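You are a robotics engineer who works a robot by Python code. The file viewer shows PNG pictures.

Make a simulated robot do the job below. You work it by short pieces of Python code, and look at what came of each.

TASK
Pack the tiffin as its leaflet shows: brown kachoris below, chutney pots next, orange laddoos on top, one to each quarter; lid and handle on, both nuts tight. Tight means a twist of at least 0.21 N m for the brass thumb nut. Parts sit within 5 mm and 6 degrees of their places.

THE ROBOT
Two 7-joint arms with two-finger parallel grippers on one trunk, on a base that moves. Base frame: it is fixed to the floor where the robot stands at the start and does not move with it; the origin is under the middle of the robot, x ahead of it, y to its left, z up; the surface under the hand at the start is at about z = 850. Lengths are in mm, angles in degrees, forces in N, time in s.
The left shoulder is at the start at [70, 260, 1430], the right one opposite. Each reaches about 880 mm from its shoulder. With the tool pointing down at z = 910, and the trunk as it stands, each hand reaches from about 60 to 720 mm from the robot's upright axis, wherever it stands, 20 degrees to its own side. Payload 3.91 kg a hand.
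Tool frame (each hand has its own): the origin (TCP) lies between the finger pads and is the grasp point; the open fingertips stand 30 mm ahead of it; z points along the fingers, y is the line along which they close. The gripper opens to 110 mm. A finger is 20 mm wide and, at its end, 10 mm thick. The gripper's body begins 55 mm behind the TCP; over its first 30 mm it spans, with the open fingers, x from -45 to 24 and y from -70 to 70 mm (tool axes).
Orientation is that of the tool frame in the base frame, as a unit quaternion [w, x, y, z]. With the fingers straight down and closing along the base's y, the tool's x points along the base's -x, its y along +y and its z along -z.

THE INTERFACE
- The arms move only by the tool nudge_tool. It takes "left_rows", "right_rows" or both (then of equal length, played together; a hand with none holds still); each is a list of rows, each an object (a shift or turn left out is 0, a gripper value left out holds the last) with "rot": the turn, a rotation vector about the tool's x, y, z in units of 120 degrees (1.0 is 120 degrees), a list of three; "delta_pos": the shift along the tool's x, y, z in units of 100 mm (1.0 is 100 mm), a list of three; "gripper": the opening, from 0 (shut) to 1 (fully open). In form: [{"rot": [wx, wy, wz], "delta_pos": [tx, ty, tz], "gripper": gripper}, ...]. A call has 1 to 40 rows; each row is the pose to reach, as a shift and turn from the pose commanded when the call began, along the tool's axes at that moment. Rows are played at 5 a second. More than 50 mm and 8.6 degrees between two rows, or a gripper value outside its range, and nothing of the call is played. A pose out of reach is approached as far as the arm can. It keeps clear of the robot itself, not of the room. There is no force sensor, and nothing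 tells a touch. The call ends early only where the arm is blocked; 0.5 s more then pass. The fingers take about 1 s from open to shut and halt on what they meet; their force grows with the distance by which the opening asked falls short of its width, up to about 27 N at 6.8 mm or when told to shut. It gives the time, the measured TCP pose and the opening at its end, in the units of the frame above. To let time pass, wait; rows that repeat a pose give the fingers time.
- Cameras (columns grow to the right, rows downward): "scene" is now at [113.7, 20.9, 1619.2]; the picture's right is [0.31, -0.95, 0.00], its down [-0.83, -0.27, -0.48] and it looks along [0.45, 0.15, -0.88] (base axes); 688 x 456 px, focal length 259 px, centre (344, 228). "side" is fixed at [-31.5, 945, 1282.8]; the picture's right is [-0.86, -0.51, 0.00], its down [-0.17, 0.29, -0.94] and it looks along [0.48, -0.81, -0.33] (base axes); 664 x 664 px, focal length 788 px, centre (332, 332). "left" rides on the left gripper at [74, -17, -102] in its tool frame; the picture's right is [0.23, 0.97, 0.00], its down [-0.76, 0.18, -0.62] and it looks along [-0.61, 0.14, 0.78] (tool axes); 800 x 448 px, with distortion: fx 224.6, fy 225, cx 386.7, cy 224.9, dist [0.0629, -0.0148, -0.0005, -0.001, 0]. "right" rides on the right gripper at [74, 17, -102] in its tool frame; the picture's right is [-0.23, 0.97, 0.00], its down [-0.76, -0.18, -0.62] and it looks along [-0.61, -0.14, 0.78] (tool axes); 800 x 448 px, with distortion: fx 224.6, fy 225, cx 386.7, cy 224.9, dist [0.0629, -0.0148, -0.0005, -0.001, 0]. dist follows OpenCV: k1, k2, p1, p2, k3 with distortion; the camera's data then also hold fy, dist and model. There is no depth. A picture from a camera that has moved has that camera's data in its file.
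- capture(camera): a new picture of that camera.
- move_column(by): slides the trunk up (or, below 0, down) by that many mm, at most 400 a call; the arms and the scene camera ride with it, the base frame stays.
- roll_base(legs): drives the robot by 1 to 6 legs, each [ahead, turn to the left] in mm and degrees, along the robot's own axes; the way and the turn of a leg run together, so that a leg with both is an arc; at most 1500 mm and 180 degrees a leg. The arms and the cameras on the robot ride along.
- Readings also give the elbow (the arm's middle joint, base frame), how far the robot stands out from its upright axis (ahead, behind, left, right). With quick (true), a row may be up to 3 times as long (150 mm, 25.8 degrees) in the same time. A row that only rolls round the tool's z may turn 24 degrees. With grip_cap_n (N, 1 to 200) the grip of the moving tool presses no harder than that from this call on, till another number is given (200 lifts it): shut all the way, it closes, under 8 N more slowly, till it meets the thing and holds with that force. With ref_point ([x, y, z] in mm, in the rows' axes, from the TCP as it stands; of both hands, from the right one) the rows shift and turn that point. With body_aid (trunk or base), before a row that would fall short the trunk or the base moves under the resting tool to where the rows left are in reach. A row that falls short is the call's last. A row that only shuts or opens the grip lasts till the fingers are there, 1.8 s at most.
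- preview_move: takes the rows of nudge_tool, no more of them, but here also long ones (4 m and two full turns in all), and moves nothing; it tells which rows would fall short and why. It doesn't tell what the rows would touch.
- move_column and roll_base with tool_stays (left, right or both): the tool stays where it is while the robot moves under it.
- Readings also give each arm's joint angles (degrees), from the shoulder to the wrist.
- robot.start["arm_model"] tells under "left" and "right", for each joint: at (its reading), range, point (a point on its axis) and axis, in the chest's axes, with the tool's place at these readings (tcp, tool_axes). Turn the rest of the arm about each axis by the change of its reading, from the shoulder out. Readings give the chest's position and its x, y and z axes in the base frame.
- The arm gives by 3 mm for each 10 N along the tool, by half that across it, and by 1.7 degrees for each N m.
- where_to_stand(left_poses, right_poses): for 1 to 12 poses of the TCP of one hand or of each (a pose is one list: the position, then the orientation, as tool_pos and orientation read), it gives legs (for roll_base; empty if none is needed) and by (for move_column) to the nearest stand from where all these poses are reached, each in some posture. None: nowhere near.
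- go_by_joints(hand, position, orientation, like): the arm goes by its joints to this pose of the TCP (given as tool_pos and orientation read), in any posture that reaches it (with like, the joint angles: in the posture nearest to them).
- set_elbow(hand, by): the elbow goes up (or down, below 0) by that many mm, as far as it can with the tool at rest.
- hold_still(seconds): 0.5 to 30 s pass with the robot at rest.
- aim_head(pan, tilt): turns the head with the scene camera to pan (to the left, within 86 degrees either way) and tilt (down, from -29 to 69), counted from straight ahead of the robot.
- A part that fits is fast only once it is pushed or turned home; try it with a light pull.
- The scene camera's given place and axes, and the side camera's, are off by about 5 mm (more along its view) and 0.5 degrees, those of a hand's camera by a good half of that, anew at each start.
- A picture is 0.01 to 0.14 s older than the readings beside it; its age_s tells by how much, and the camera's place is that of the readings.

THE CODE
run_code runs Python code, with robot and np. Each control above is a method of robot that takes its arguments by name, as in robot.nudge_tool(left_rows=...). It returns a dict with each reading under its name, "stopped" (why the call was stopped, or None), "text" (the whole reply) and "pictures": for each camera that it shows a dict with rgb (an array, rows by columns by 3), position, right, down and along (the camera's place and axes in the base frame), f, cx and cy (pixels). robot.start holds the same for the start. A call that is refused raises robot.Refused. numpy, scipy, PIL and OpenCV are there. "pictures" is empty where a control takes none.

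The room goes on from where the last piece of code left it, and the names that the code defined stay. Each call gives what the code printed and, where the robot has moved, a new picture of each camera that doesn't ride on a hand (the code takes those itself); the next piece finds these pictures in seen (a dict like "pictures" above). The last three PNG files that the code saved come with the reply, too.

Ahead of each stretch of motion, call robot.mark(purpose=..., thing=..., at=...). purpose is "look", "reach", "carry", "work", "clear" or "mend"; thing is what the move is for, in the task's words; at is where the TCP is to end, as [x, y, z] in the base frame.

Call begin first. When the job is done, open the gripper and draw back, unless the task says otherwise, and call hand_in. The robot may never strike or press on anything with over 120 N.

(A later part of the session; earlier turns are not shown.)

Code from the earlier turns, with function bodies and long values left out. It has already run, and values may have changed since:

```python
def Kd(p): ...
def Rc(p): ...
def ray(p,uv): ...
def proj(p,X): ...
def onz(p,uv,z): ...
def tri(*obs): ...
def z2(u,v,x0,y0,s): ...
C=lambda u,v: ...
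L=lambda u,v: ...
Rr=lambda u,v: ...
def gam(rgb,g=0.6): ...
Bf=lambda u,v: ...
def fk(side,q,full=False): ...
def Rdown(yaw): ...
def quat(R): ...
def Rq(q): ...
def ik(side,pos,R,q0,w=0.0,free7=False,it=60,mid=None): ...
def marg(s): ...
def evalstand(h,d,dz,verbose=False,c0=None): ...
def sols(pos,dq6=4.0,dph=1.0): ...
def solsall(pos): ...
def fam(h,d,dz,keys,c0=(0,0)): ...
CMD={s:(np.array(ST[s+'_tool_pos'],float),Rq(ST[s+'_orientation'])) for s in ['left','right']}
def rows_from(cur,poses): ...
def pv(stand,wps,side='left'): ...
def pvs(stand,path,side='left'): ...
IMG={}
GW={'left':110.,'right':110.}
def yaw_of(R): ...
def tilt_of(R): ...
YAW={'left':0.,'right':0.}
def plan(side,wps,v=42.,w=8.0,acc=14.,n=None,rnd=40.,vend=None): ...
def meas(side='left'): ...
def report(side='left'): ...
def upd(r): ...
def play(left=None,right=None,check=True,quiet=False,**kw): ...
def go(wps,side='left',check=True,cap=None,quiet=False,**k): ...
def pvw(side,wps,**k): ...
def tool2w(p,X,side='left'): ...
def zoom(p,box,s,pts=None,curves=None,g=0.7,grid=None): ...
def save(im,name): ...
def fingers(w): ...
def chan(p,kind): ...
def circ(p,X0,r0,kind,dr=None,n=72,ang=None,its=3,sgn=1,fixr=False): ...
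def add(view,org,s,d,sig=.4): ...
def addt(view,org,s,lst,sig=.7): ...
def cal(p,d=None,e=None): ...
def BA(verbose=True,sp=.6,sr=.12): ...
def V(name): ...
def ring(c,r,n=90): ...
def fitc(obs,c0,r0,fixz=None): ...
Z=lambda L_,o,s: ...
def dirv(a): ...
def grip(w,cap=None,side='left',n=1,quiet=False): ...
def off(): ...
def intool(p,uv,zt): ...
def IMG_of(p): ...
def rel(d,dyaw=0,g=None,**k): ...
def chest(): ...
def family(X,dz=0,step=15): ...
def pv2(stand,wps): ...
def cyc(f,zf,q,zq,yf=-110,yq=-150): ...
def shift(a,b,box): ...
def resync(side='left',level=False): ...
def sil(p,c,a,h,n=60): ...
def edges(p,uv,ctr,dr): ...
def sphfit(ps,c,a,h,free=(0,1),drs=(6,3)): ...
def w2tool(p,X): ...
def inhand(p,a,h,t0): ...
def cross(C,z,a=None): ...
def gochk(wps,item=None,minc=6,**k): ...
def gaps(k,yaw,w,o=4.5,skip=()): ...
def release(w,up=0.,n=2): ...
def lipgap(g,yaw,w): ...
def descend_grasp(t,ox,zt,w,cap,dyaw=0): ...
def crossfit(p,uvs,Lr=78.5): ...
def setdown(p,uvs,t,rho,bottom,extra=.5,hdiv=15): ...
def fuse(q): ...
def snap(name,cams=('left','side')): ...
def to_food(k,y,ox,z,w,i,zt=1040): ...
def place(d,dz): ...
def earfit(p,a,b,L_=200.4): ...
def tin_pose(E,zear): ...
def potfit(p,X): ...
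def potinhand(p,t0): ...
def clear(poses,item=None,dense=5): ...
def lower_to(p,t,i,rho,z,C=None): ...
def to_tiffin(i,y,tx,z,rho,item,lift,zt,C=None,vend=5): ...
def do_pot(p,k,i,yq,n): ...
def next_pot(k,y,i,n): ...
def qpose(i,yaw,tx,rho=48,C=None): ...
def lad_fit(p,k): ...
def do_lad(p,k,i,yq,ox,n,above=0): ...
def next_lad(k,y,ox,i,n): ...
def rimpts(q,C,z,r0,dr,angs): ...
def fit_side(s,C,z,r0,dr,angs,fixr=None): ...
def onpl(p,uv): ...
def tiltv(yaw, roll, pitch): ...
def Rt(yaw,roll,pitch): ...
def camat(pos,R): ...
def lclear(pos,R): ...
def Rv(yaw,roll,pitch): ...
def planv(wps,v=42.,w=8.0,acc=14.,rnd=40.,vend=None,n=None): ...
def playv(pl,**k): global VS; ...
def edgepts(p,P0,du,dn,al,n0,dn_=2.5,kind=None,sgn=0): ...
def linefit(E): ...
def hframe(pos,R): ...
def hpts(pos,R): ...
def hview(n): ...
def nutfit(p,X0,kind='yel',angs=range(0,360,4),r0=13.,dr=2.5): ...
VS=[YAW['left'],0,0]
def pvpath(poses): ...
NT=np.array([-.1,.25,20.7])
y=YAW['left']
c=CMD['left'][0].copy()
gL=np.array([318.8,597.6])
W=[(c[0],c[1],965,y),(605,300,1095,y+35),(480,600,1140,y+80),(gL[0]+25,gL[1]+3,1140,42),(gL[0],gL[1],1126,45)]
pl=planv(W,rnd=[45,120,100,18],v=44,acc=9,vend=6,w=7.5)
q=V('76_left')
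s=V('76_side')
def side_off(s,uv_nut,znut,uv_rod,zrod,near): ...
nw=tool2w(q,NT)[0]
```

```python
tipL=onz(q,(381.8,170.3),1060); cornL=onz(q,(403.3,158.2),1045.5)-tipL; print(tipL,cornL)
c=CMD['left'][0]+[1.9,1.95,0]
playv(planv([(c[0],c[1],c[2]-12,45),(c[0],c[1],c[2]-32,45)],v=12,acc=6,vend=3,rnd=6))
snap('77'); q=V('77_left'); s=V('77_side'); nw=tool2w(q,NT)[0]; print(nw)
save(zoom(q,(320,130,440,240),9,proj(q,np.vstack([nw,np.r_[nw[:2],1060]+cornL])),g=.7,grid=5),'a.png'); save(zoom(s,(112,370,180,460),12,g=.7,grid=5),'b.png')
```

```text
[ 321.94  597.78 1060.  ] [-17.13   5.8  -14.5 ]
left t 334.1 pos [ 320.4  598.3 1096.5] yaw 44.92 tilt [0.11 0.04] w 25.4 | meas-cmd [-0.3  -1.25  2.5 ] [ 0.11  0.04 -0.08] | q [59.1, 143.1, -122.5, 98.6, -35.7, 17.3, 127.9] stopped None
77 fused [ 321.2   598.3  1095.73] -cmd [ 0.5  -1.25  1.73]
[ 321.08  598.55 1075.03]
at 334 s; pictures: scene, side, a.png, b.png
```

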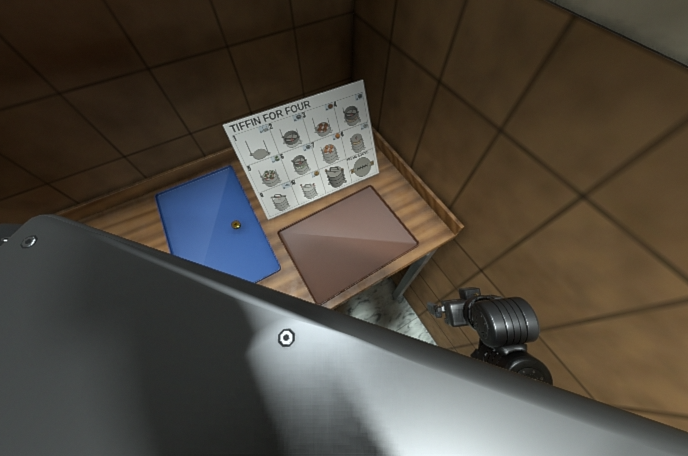

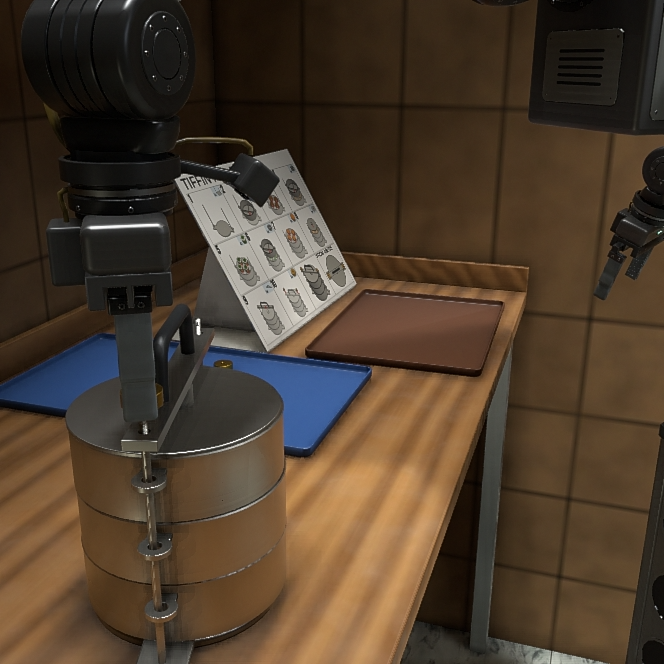

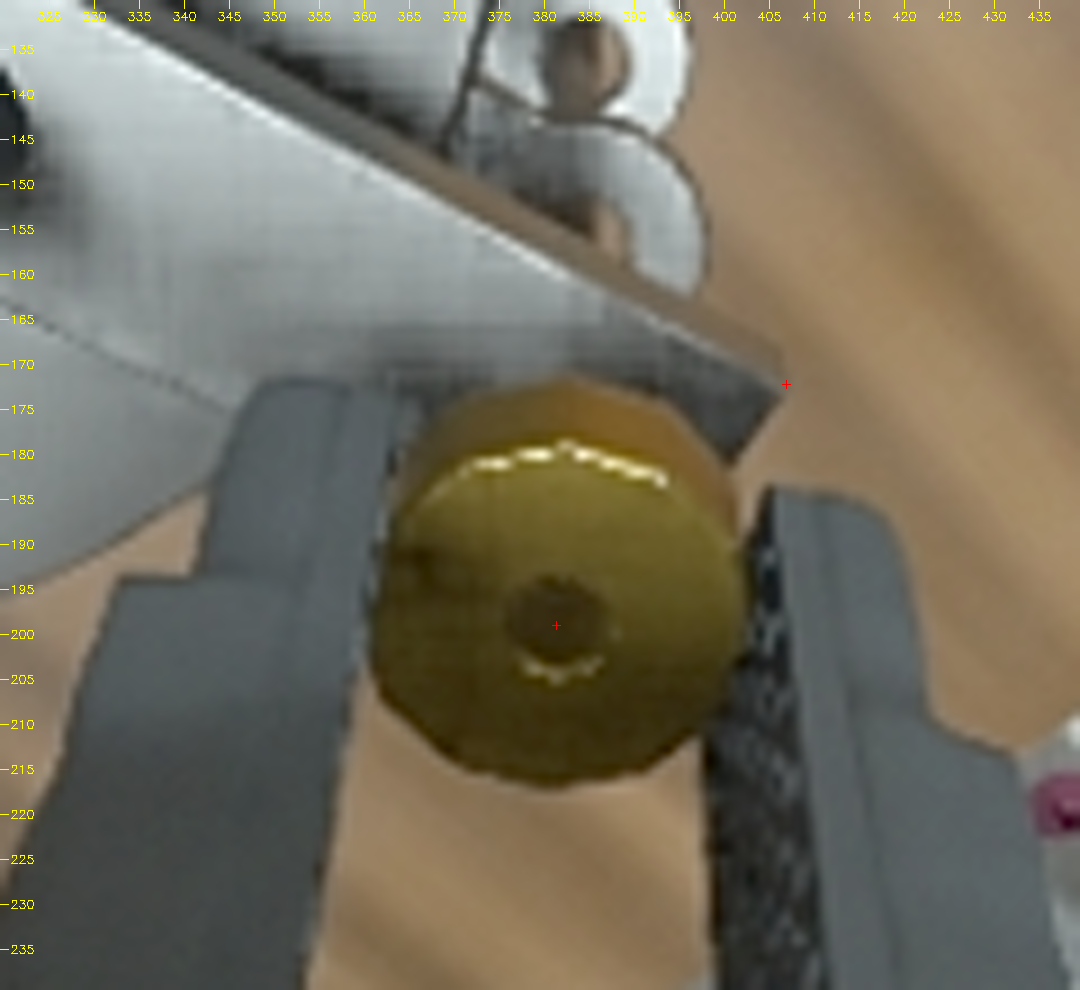

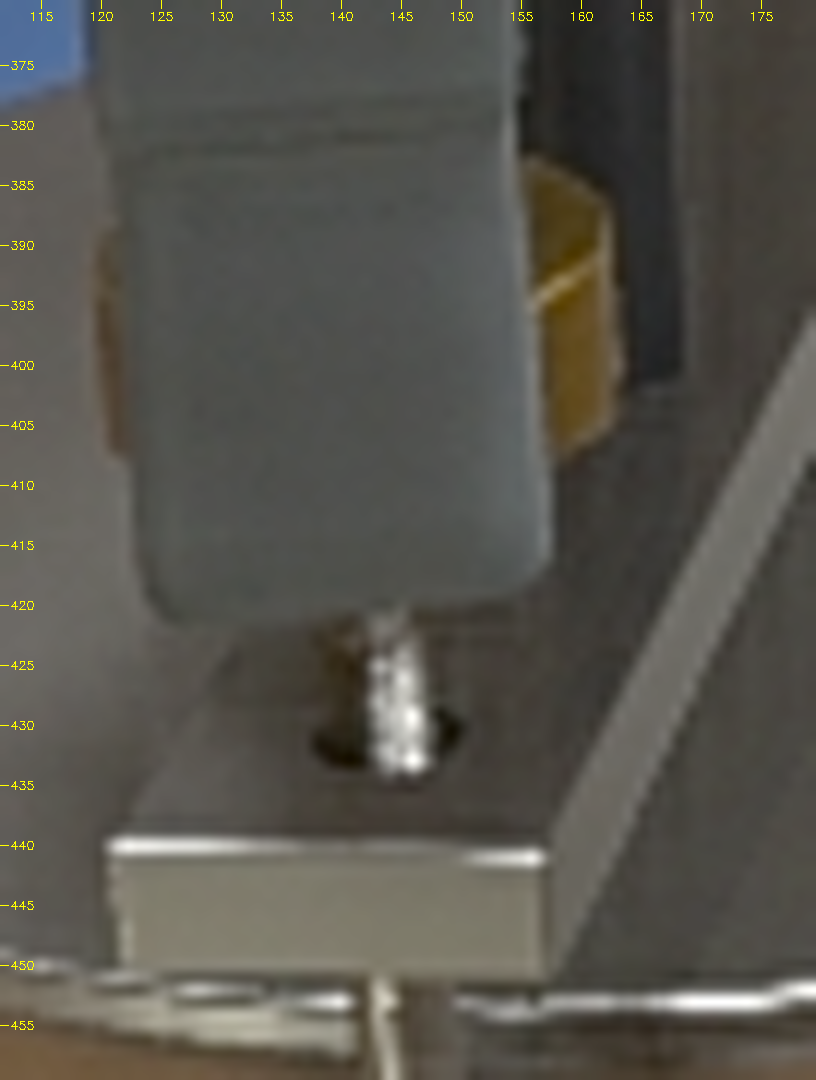

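```python
robot.mark(purpose='work',thing='start the first nut on its thread',at=[321,598,1092])
c=CMD['left'][0]+[.3,.3,-4.5]
playv(planv([(*c,45)],n=3,acc=3))
def nview(n,box=(112,370,180,460)):
    snap(n); q=V(n+'_left'); s=V(n+'_side'); print('nut top',tool2w(q,NT)[0],'yaw lag',(yaw_of(Rq(q['st']['left_orientation']))-YAW['left']+180)%360-180)
    save(zoom(q,(320,130,440,240),8,proj(q,tool2w(q,NT)),g=.7,grid=5),'a.png'); save(zoom(s,box,11,g=.7,grid=5),'b.png'); return q,s
q,s=nview('78')
```

```text
left t 335.0 pos [ 320.1  597.3 1090.2] yaw 44.92 tilt [0.11 0.04] w 25.4 | meas-cmd [-0.9  -2.55  0.7 ] [ 0.11  0.04 -0.08] | q [59.8, 142.7, -123.2, 98.2, -35.6, 17.0, 127.8] stopped None
78 fused [ 321.03  598.42 1089.8 ] -cmd [ 0.03 -1.43  0.3 ]
nut top [ 320.92  598.68 1069.1 ] yaw lag -0.0926812570566824
at 335 s; pictures: scene, side, a.png, b.png
```

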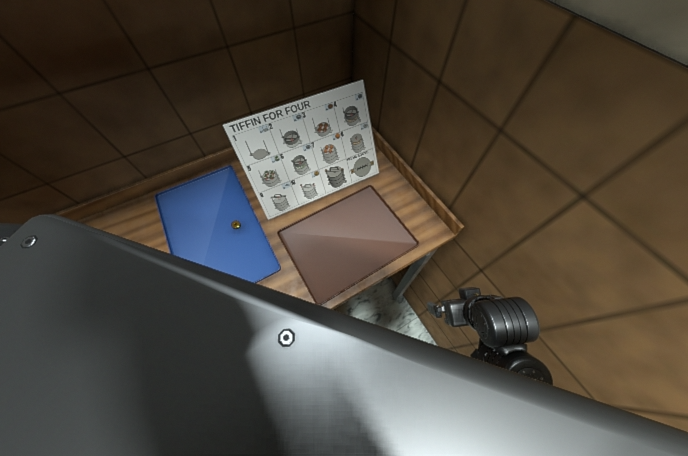

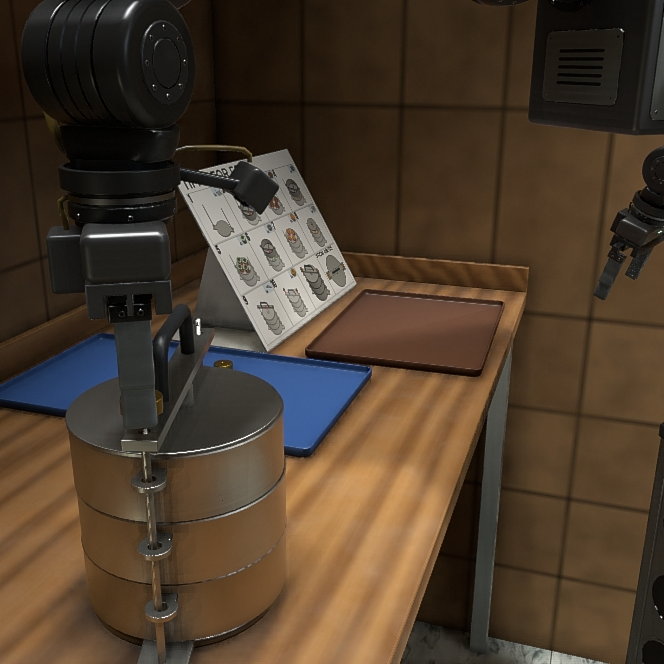

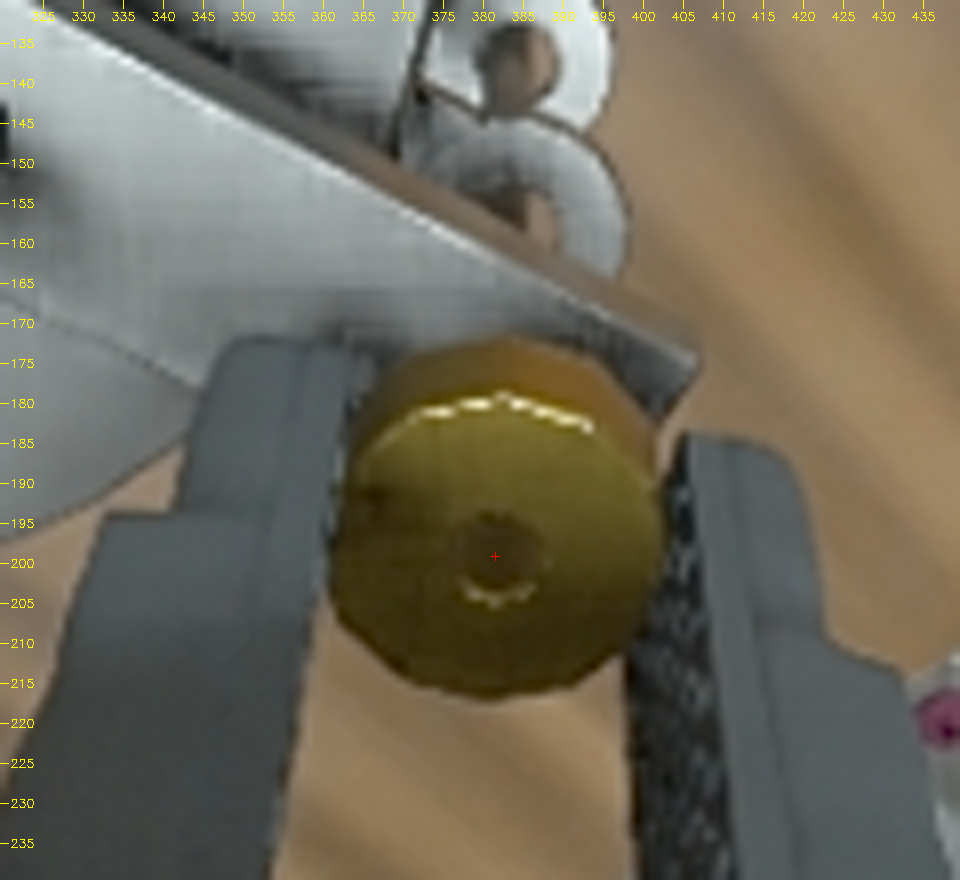

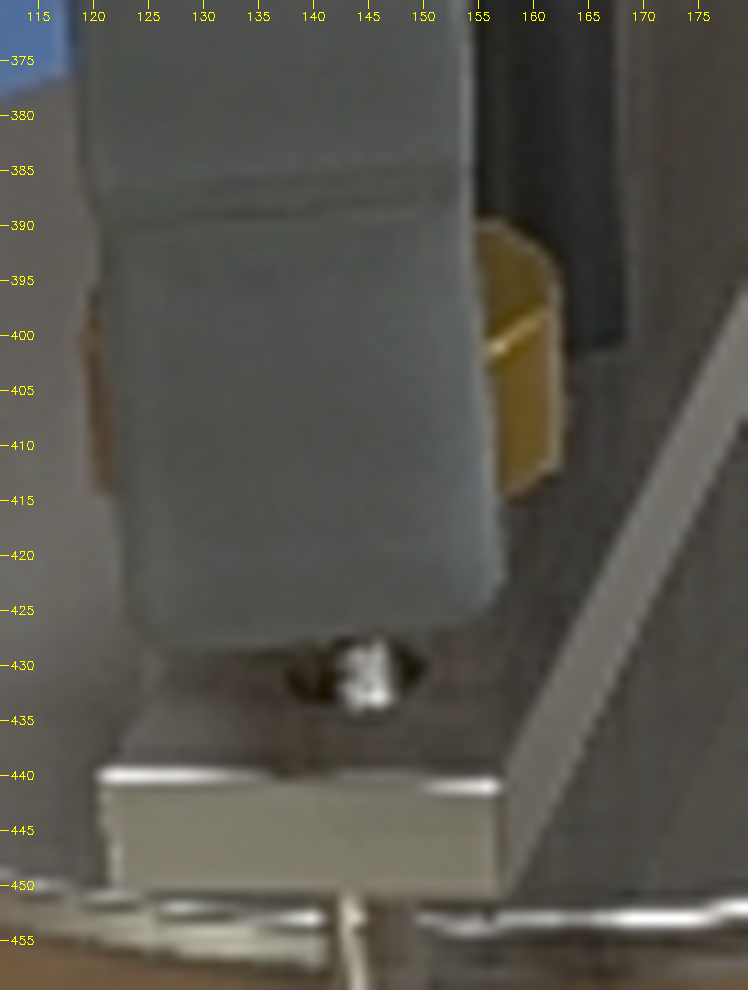

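```python
c=CMD['left'][0]+[0,0,-4.5]
playv(planv([(*c,45)],n=3,acc=3))
q,s=nview('79')
print(shift(IMG['78_side'],IMG['79_side'],(105,300,165,345)) if False else '')
```

```text
left t 335.9 pos [ 320.9  598.9 1086. ] yaw 44.92 tilt [0.11 0.04] w 25.4 | meas-cmd [-0.1  -0.95  1.  ] [ 0.11  0.04 -0.08] | q [60.3, 142.5, -123.6, 97.9, -35.5, 16.8, 127.7] stopped None
79 fused [ 321.64  599.14 1086.72] -cmd [ 0.64 -0.71  1.72]
nut top [ 321.53  599.41 1066.02] yaw lag -0.09626588395144609
at 336 s; pictures: scene, side, a.png, b.png
```

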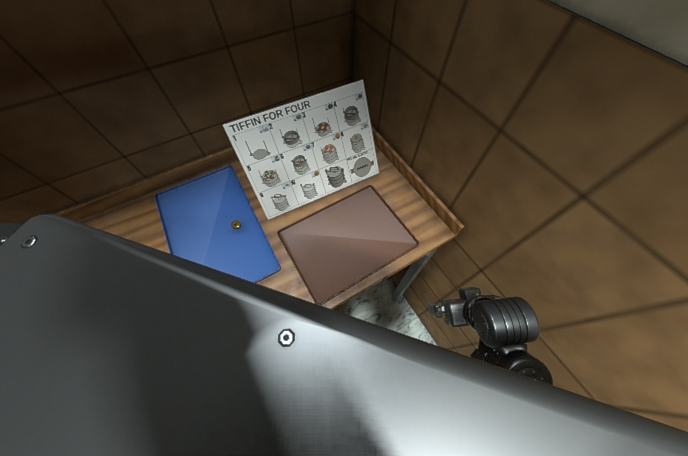

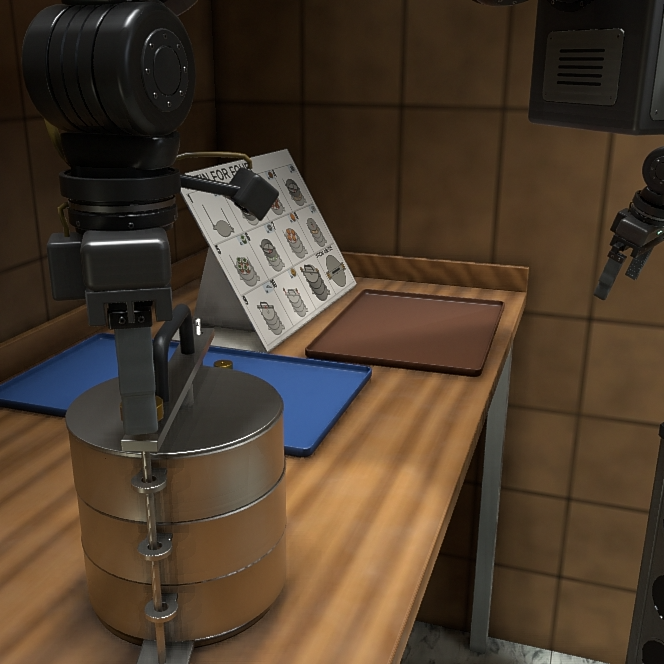

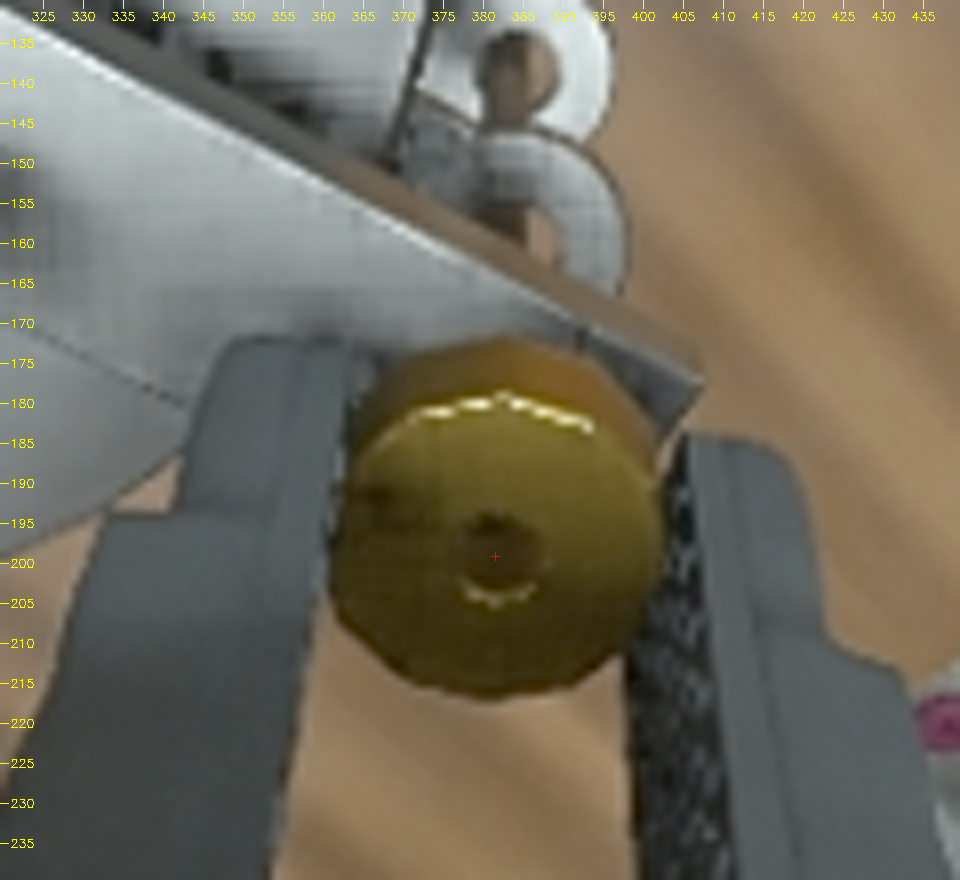

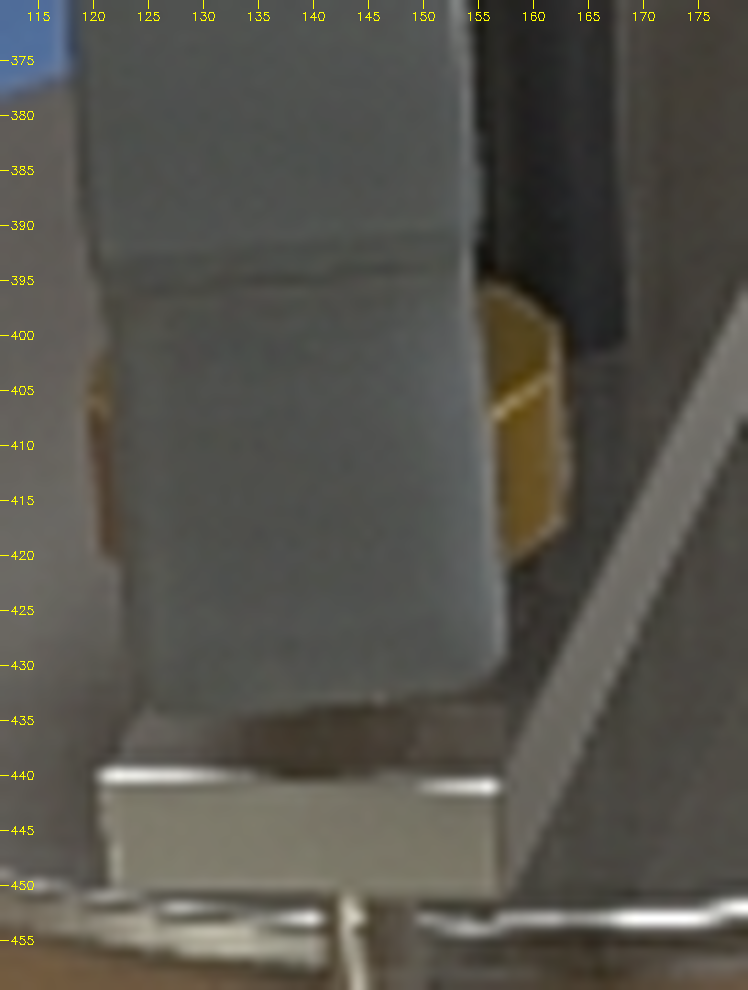

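```python
c=CMD['left'][0]+[0,0,-3.5]
playv(planv([(*c,45)],n=2,acc=3))
q,s=nview('80')
for a_,b_ in (('77','78'),('78','79'),('79','80')): print(a_,b_,shift(IMG[a_+'_side'],IMG[b_+'_side'],(95,285,160,330)),shift(IMG[a_+'_side'],IMG[b_+'_side'],(118,436,160,456)))
```

```text
left t 336.5 pos [ 320.9  600.1 1083.9] yaw 44.92 tilt [-0.04  0.11] w 25.4 | meas-cmd [-0.1   0.25  2.4 ] [-0.04  0.11 -0.08] | q [60.7, 142.3, -124.0, 97.7, -35.5, 16.6, 127.6] stopped None
80 fused [ 321.48  599.27 1084.12] -cmd [ 0.48 -0.58  2.62]
nut top [ 321.36  599.49 1063.42] yaw lag -0.09915624699885939
77 78 (array([-0.25,  8.  ]), 0.86) (array([0., 0.]), 0.99)
78 79 (array([0.5 , 6.75]), 0.778) (array([0., 0.]), 0.992)
79 80 (array([0.25, 4.75]), 0.813) (array([-0.25,  0.  ]), 0.879)
at 337 s; pictures: scene, side, a.png, b.png
```

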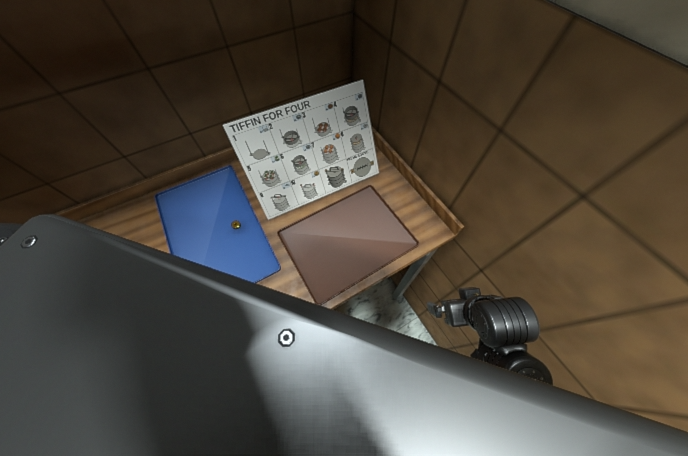

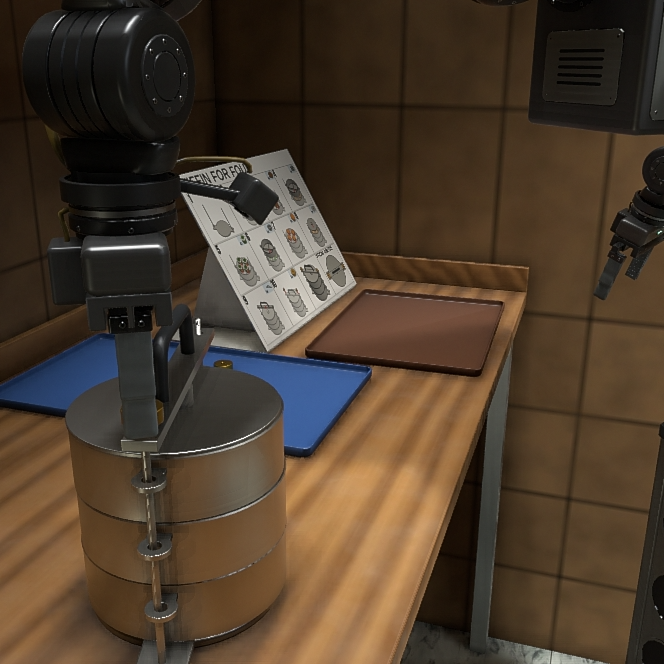

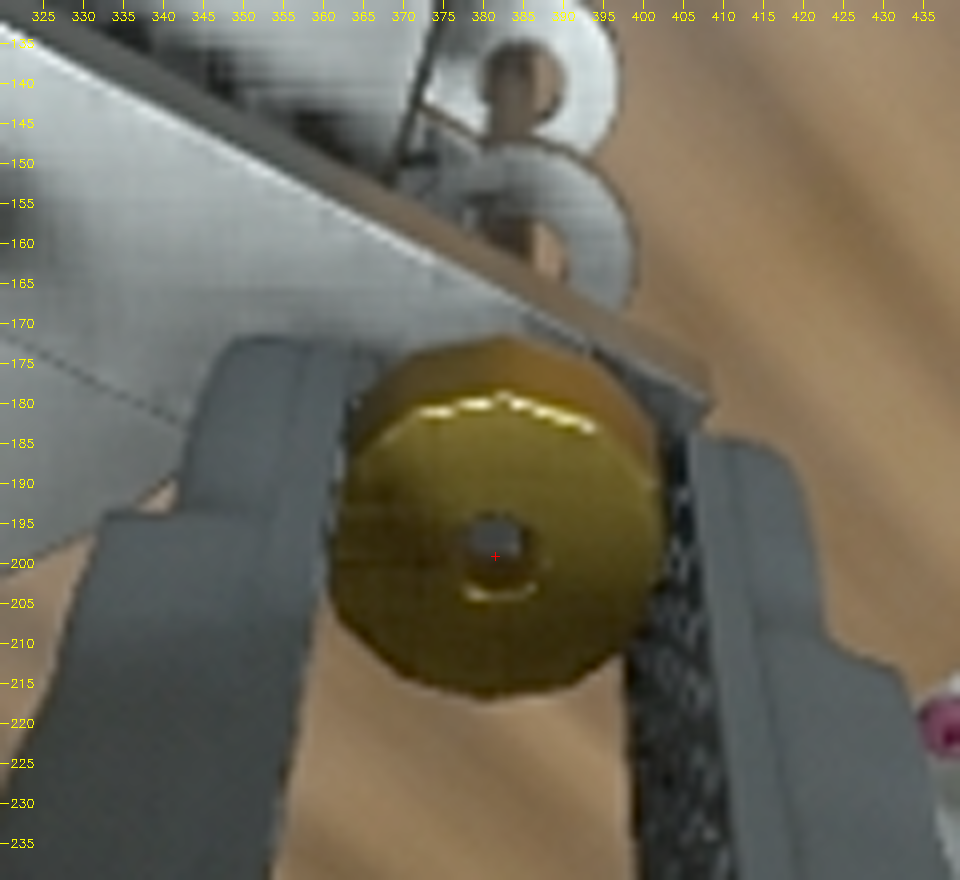

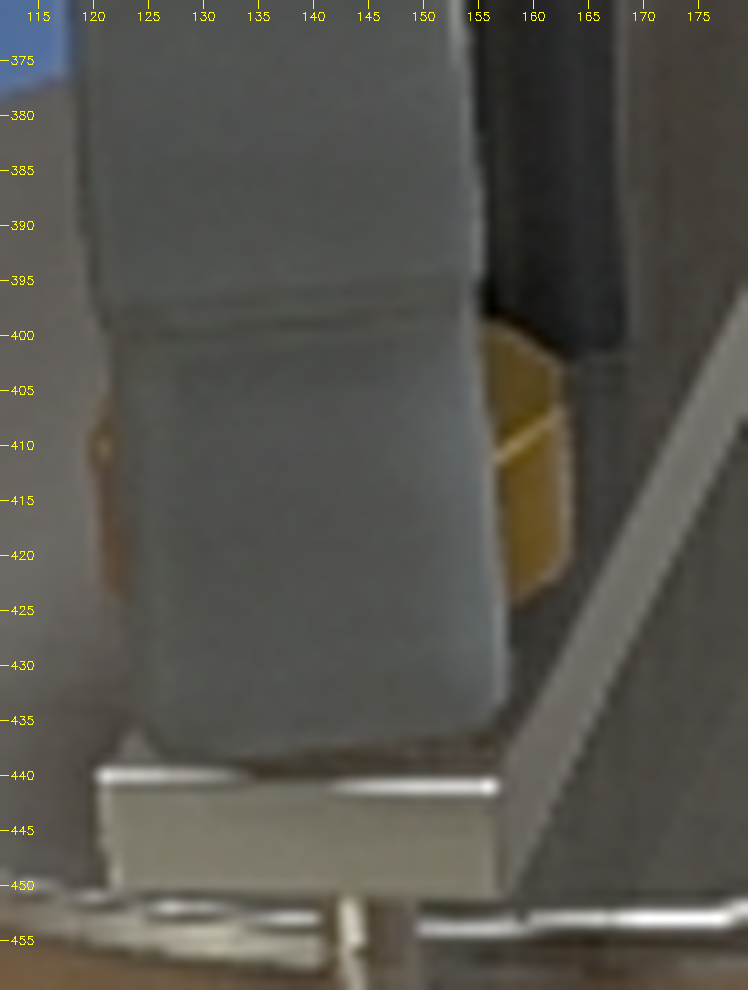

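```python
def turn(dyaw,dz=0.,w=None,vmax=22.,acc=9.,first=0.,cap=None,dxy=(0,0)):
    """roll about the tool axis with eased speed; dz fed along with it"""
    global VS
    c,R=CMD['left']; y=YAW['left']; L_=abs(dyaw); ss=np.linspace(0,L_,400); sm=(ss[1:]+ss[:-1])/2
    vv=np.minimum(vmax,np.minimum(np.sqrt(2*acc*sm),np.sqrt(2*acc*(L_-sm)))); tt=np.r_[0,np.cumsum(np.diff(ss)/vv)]; N=max(1,int(np.ceil(tt[-1])))
    f=np.interp(np.arange(1,N+1)/N*tt[-1],tt,ss)/L_
    pl=[(c+[dxy[0]*a_,dxy[1]*a_,first+dz*a_],Rdown(y+dyaw*a_),GW['left'] if w is None else w,y+dyaw*a_,0.,0.) for a_ in f]
    return playv(pl,**({'grip_cap_n':cap} if cap else {}))
robot.mark(purpose='work',thing='screw the first nut down',at=[321,598,1081])
try: turn(-90,dz=-.8,first=-1.5,vmax=15,acc=6)
except robot.Refused as e: print('refused',e)
q,s=nview('81'); print(shift(IMG['80_side'],IMG['81_side'],(118,440,160,456)),shift(IMG['80_side'],IMG['81_side'],(125,465,175,500)))
```

```text
left t 338.6 pos [ 320.   597.1 1082.9] yaw -44.67 tilt [-0.09 -0.21] w 25.2 | meas-cmd [-1.   -2.75  3.7 ] [-0.09 -0.21  0.33] | q [49.6, 135.9, -132.6, 99.0, -15.4, 19.3, 46.3] stopped None
81 fused [ 320.48  596.01 1083.03] -cmd [-0.52 -3.84  3.83]
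nut top [ 320.79  596.06 1062.33] yaw lag 0.2901483752914089
(array([0., 0.]), 0.774) (array([0., 0.]), 0.947)
at 339 s; pictures: scene, side, a.png, b.png
```

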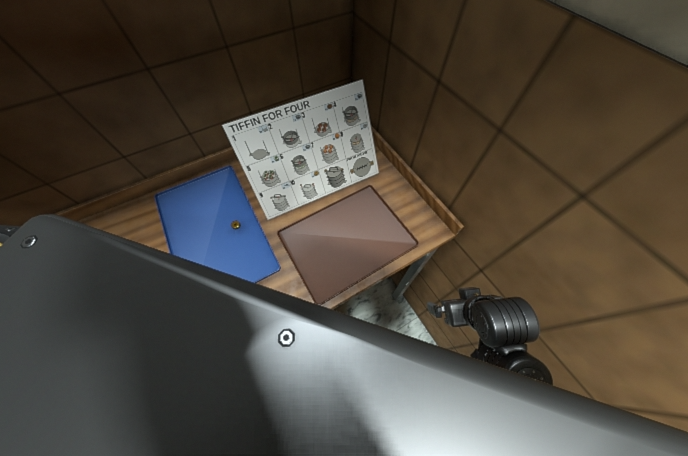

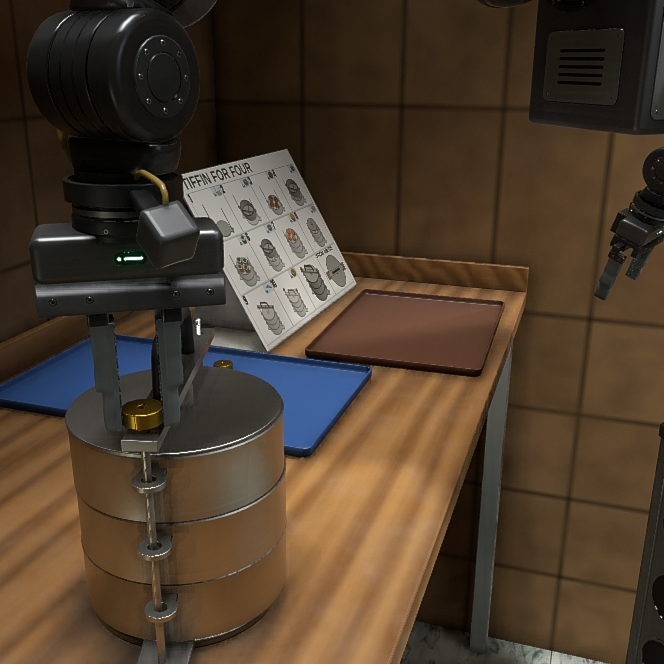

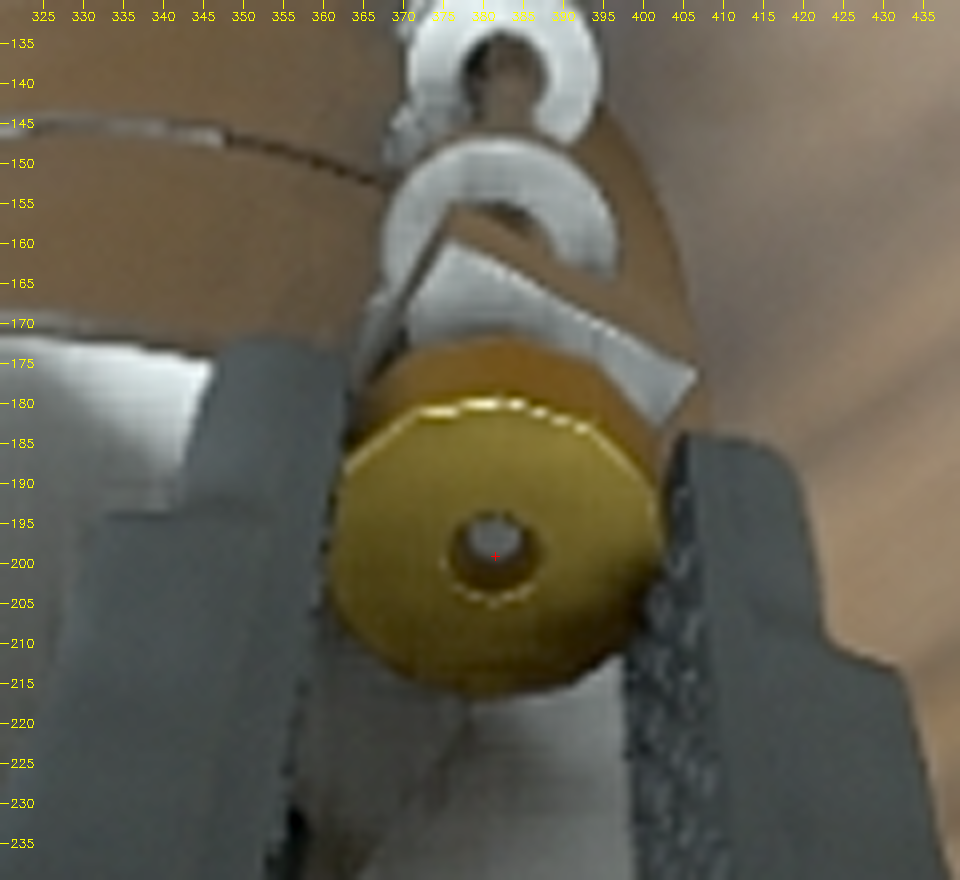

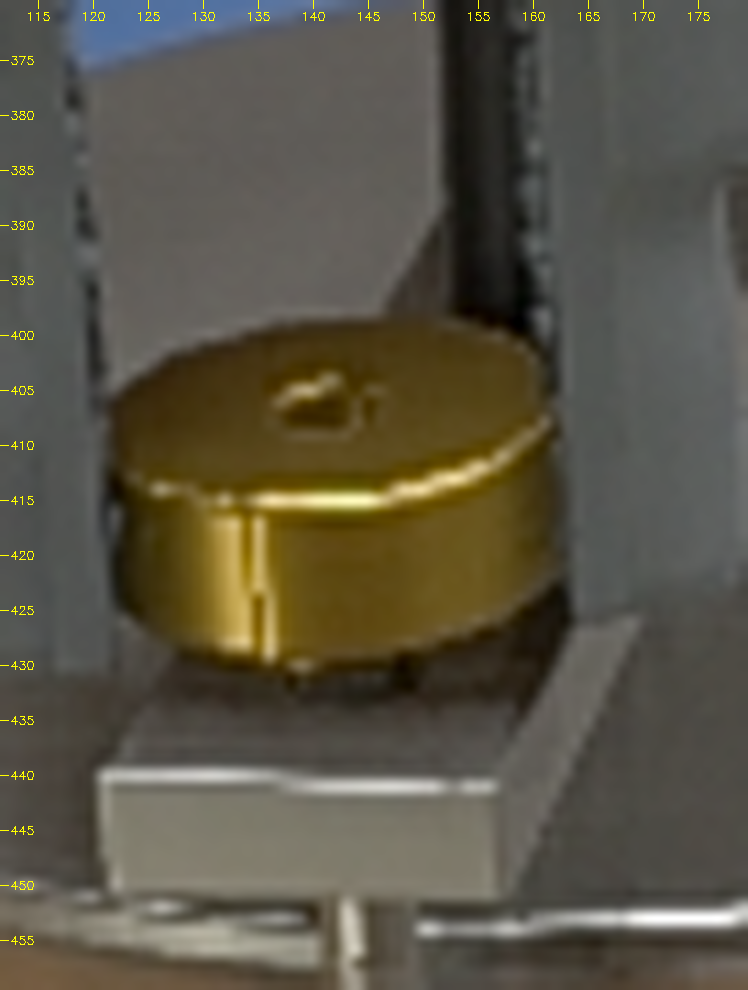

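```python
turn(-180,dz=-.3,vmax=20,acc=7)
q,s=nview('82'); print(shift(IMG['81_side'],IMG['82_side'],(122,398,162,431)),shift(IMG['81_side'],IMG['82_side'],(118,437,160,456)),shift(IMG['81_side'],IMG['82_side'],(125,465,175,500)))
```

```text
left t 341.4 pos [ 318.1  599.7 1082.8] yaw 135.33 tilt [ 0.21 -0.09] w 25.2 | meas-cmd [-2.9  -0.15  3.9 ] [ 0.21 -0.09  0.33] | q [27.4, 119.8, -146.5, 98.5, 24.0, 18.3, -117.0] stopped None
82 fused [ 319.57  599.51 1082.91] -cmd [-1.43 -0.34  4.01]
nut top [ 319.32  599.48 1062.21] yaw lag 0.26410566278161696
(array([-1.25,  1.  ]), 0.943) (array([-1.25,  0.25]), 0.798) (array([-1.  ,  0.25]), 0.876)
at 341 s; pictures: scene, side, a.png, b.png
```

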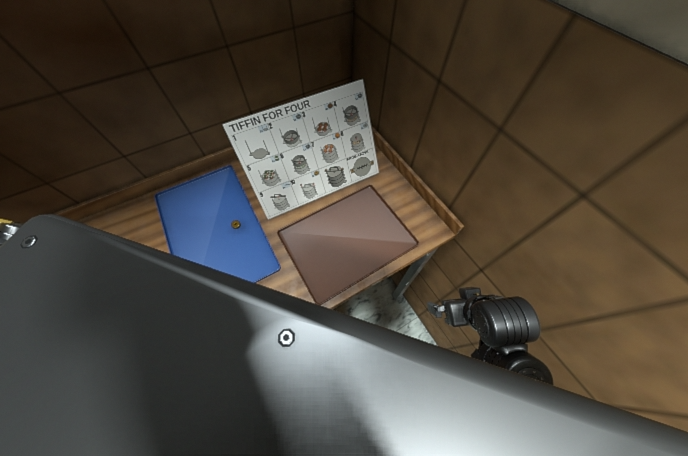

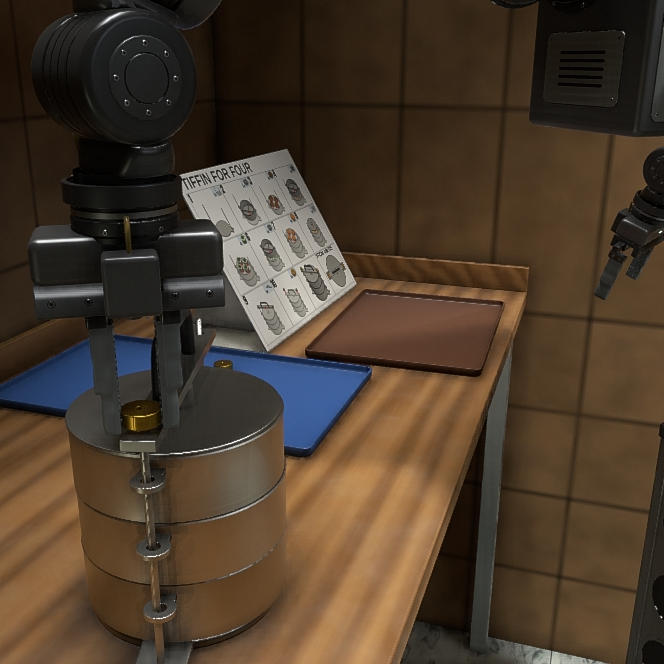

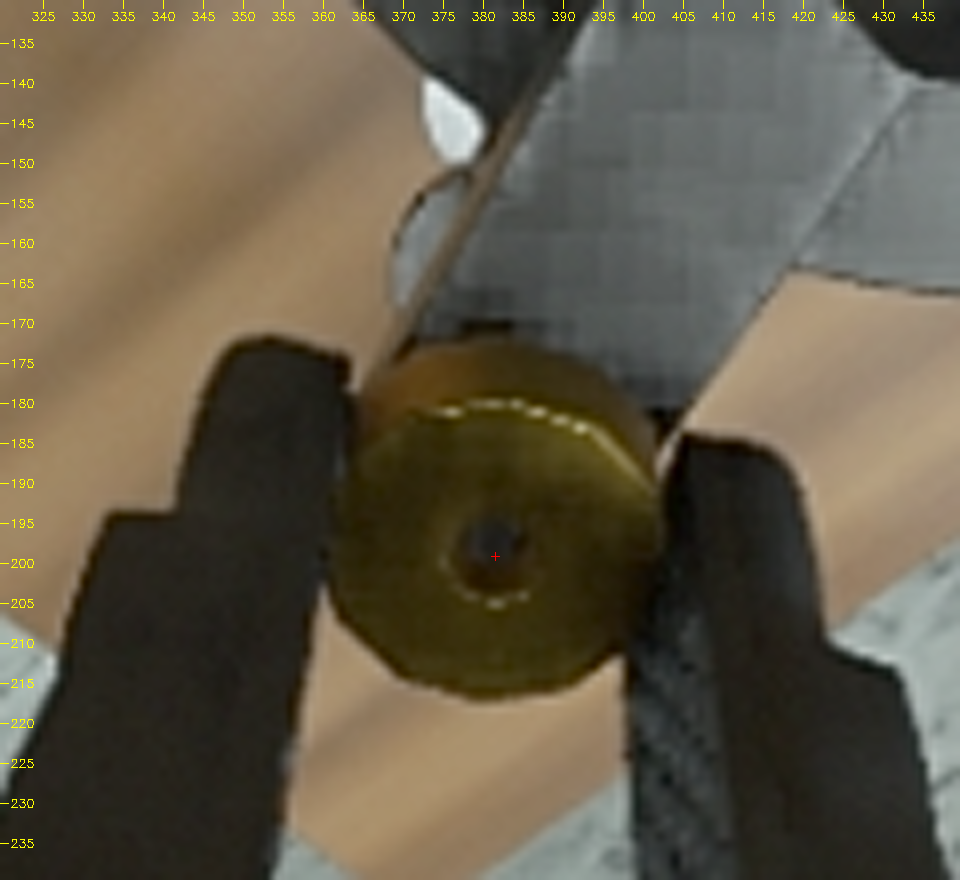

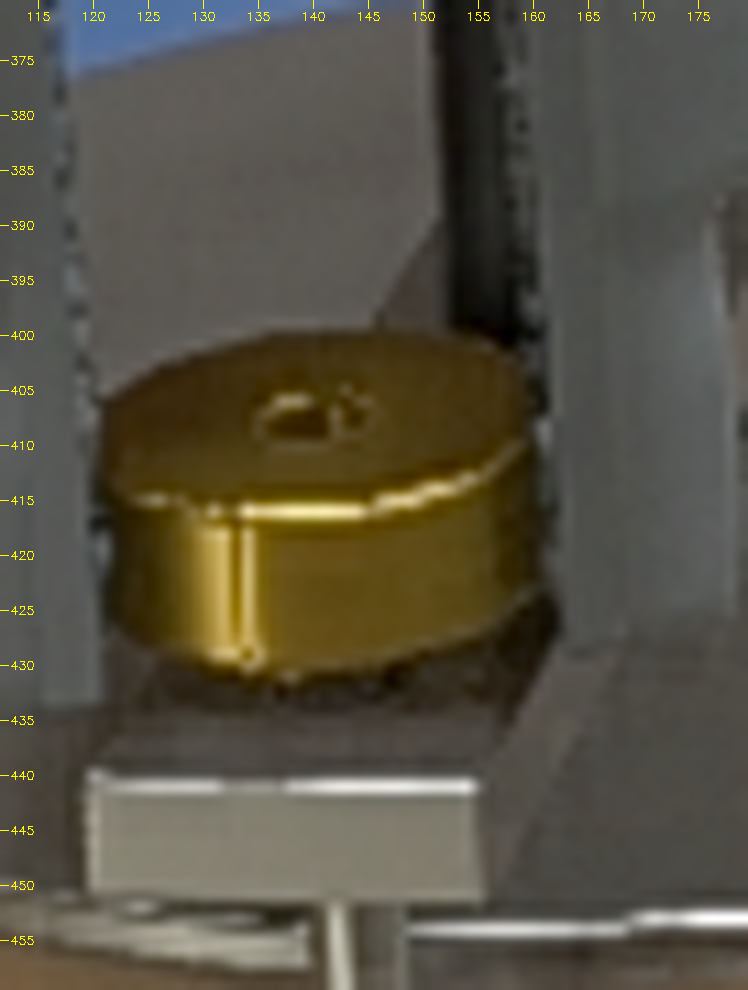

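```python
def nut_in_hand(q,zt=20.7):
    y=YAW['left']; X0=tool2w(q,[0,0,zt])[0]; A_=[y+a_ for a_ in list(range(-70,71,3))+list(range(150,211,3))]
    r=nutfit(q,X0,angs=[y+a_ for a_ in range(-75,76,3)],dr=4,r0=13.5); 
    X,rb,_,E,e=circ(q,r[0],3.4,'lum',dr=1.6,sgn=-1)
    return r,X,rb
def nutpic(n,box=(112,370,180,460)):
    snap(n); q=V(n+'_left'); s=V(n+'_side')
    return q,s,np.hstack([zoom(q,(340,150,425,235),8,proj(q,tool2w(q,NT)),g=.6,grid=5),zoom(s,(box[0],box[1],box[0]+68,box[1]+85),8,g=.7,grid=5)])
release(36,up=2.5); VS=[YAW['left'],0,0]
q1,s1,im1=nutpic('83'); save(im1,'a.png')
turn(270,vmax=23,acc=10)
q2,s2,im2=nutpic('84'); save(im2,'b.png')
print(shift(IMG['82_side'],IMG['83_side'],(122,398,160,431)),shift(IMG['82_side'],IMG['83_side'],(125,465,175,500)),shift(IMG['83_side'],IMG['84_side'],(125,465,175,500)))
```

```text
left t 342.7 pos [ 321.6  599.3 1083.4] yaw 135.08 tilt [ 0.11 -0.04] w 35.9 | meas-cmd [ 0.6  -0.55  2.  ] [ 0.11 -0.04  0.08] | q [27.1, 119.7, -146.1, 98.7, 24.0, 18.2, -117.1] stopped None
83 fused [ 322.11  599.46 1083.17] -cmd [ 1.11 -0.39  1.77]
Traceback (most recent call last):
  File "code133", line 11, in <module>
    turn(270,vmax=23,acc=10)
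    ~~~~^^^^^^^^^^^^^^^^^^^^
  File "code131", line 8, in turn
    return playv(pl,**({'grip_cap_n':cap} if cap else {}))
  File "code113", line 27, in playv
    r=play(left=pl,**k); VS=[pl[-1][3],pl[-1][4],pl[-1][5]]; return r
  File "code15", line 49, in play
    if 'every row is in reach' not in t: raise RuntimeError('preview: '+t)
                                         ^^^^^^^^^^^^^^^^^^^^^^^^^^^^^^^^^
RuntimeError: preview: left hand would fall short: row 9, 10, 11, 12, 13, 14 (row 9: joint 3, 7 at its end (1 is at the shoulder); short by 1.0 mm and 123.0 degrees; another posture of the arm reaches the last pose; with body_aid the robot looks for a place from which the rows are in reach)
at 343 s; pictures: scene, side, a.png
```

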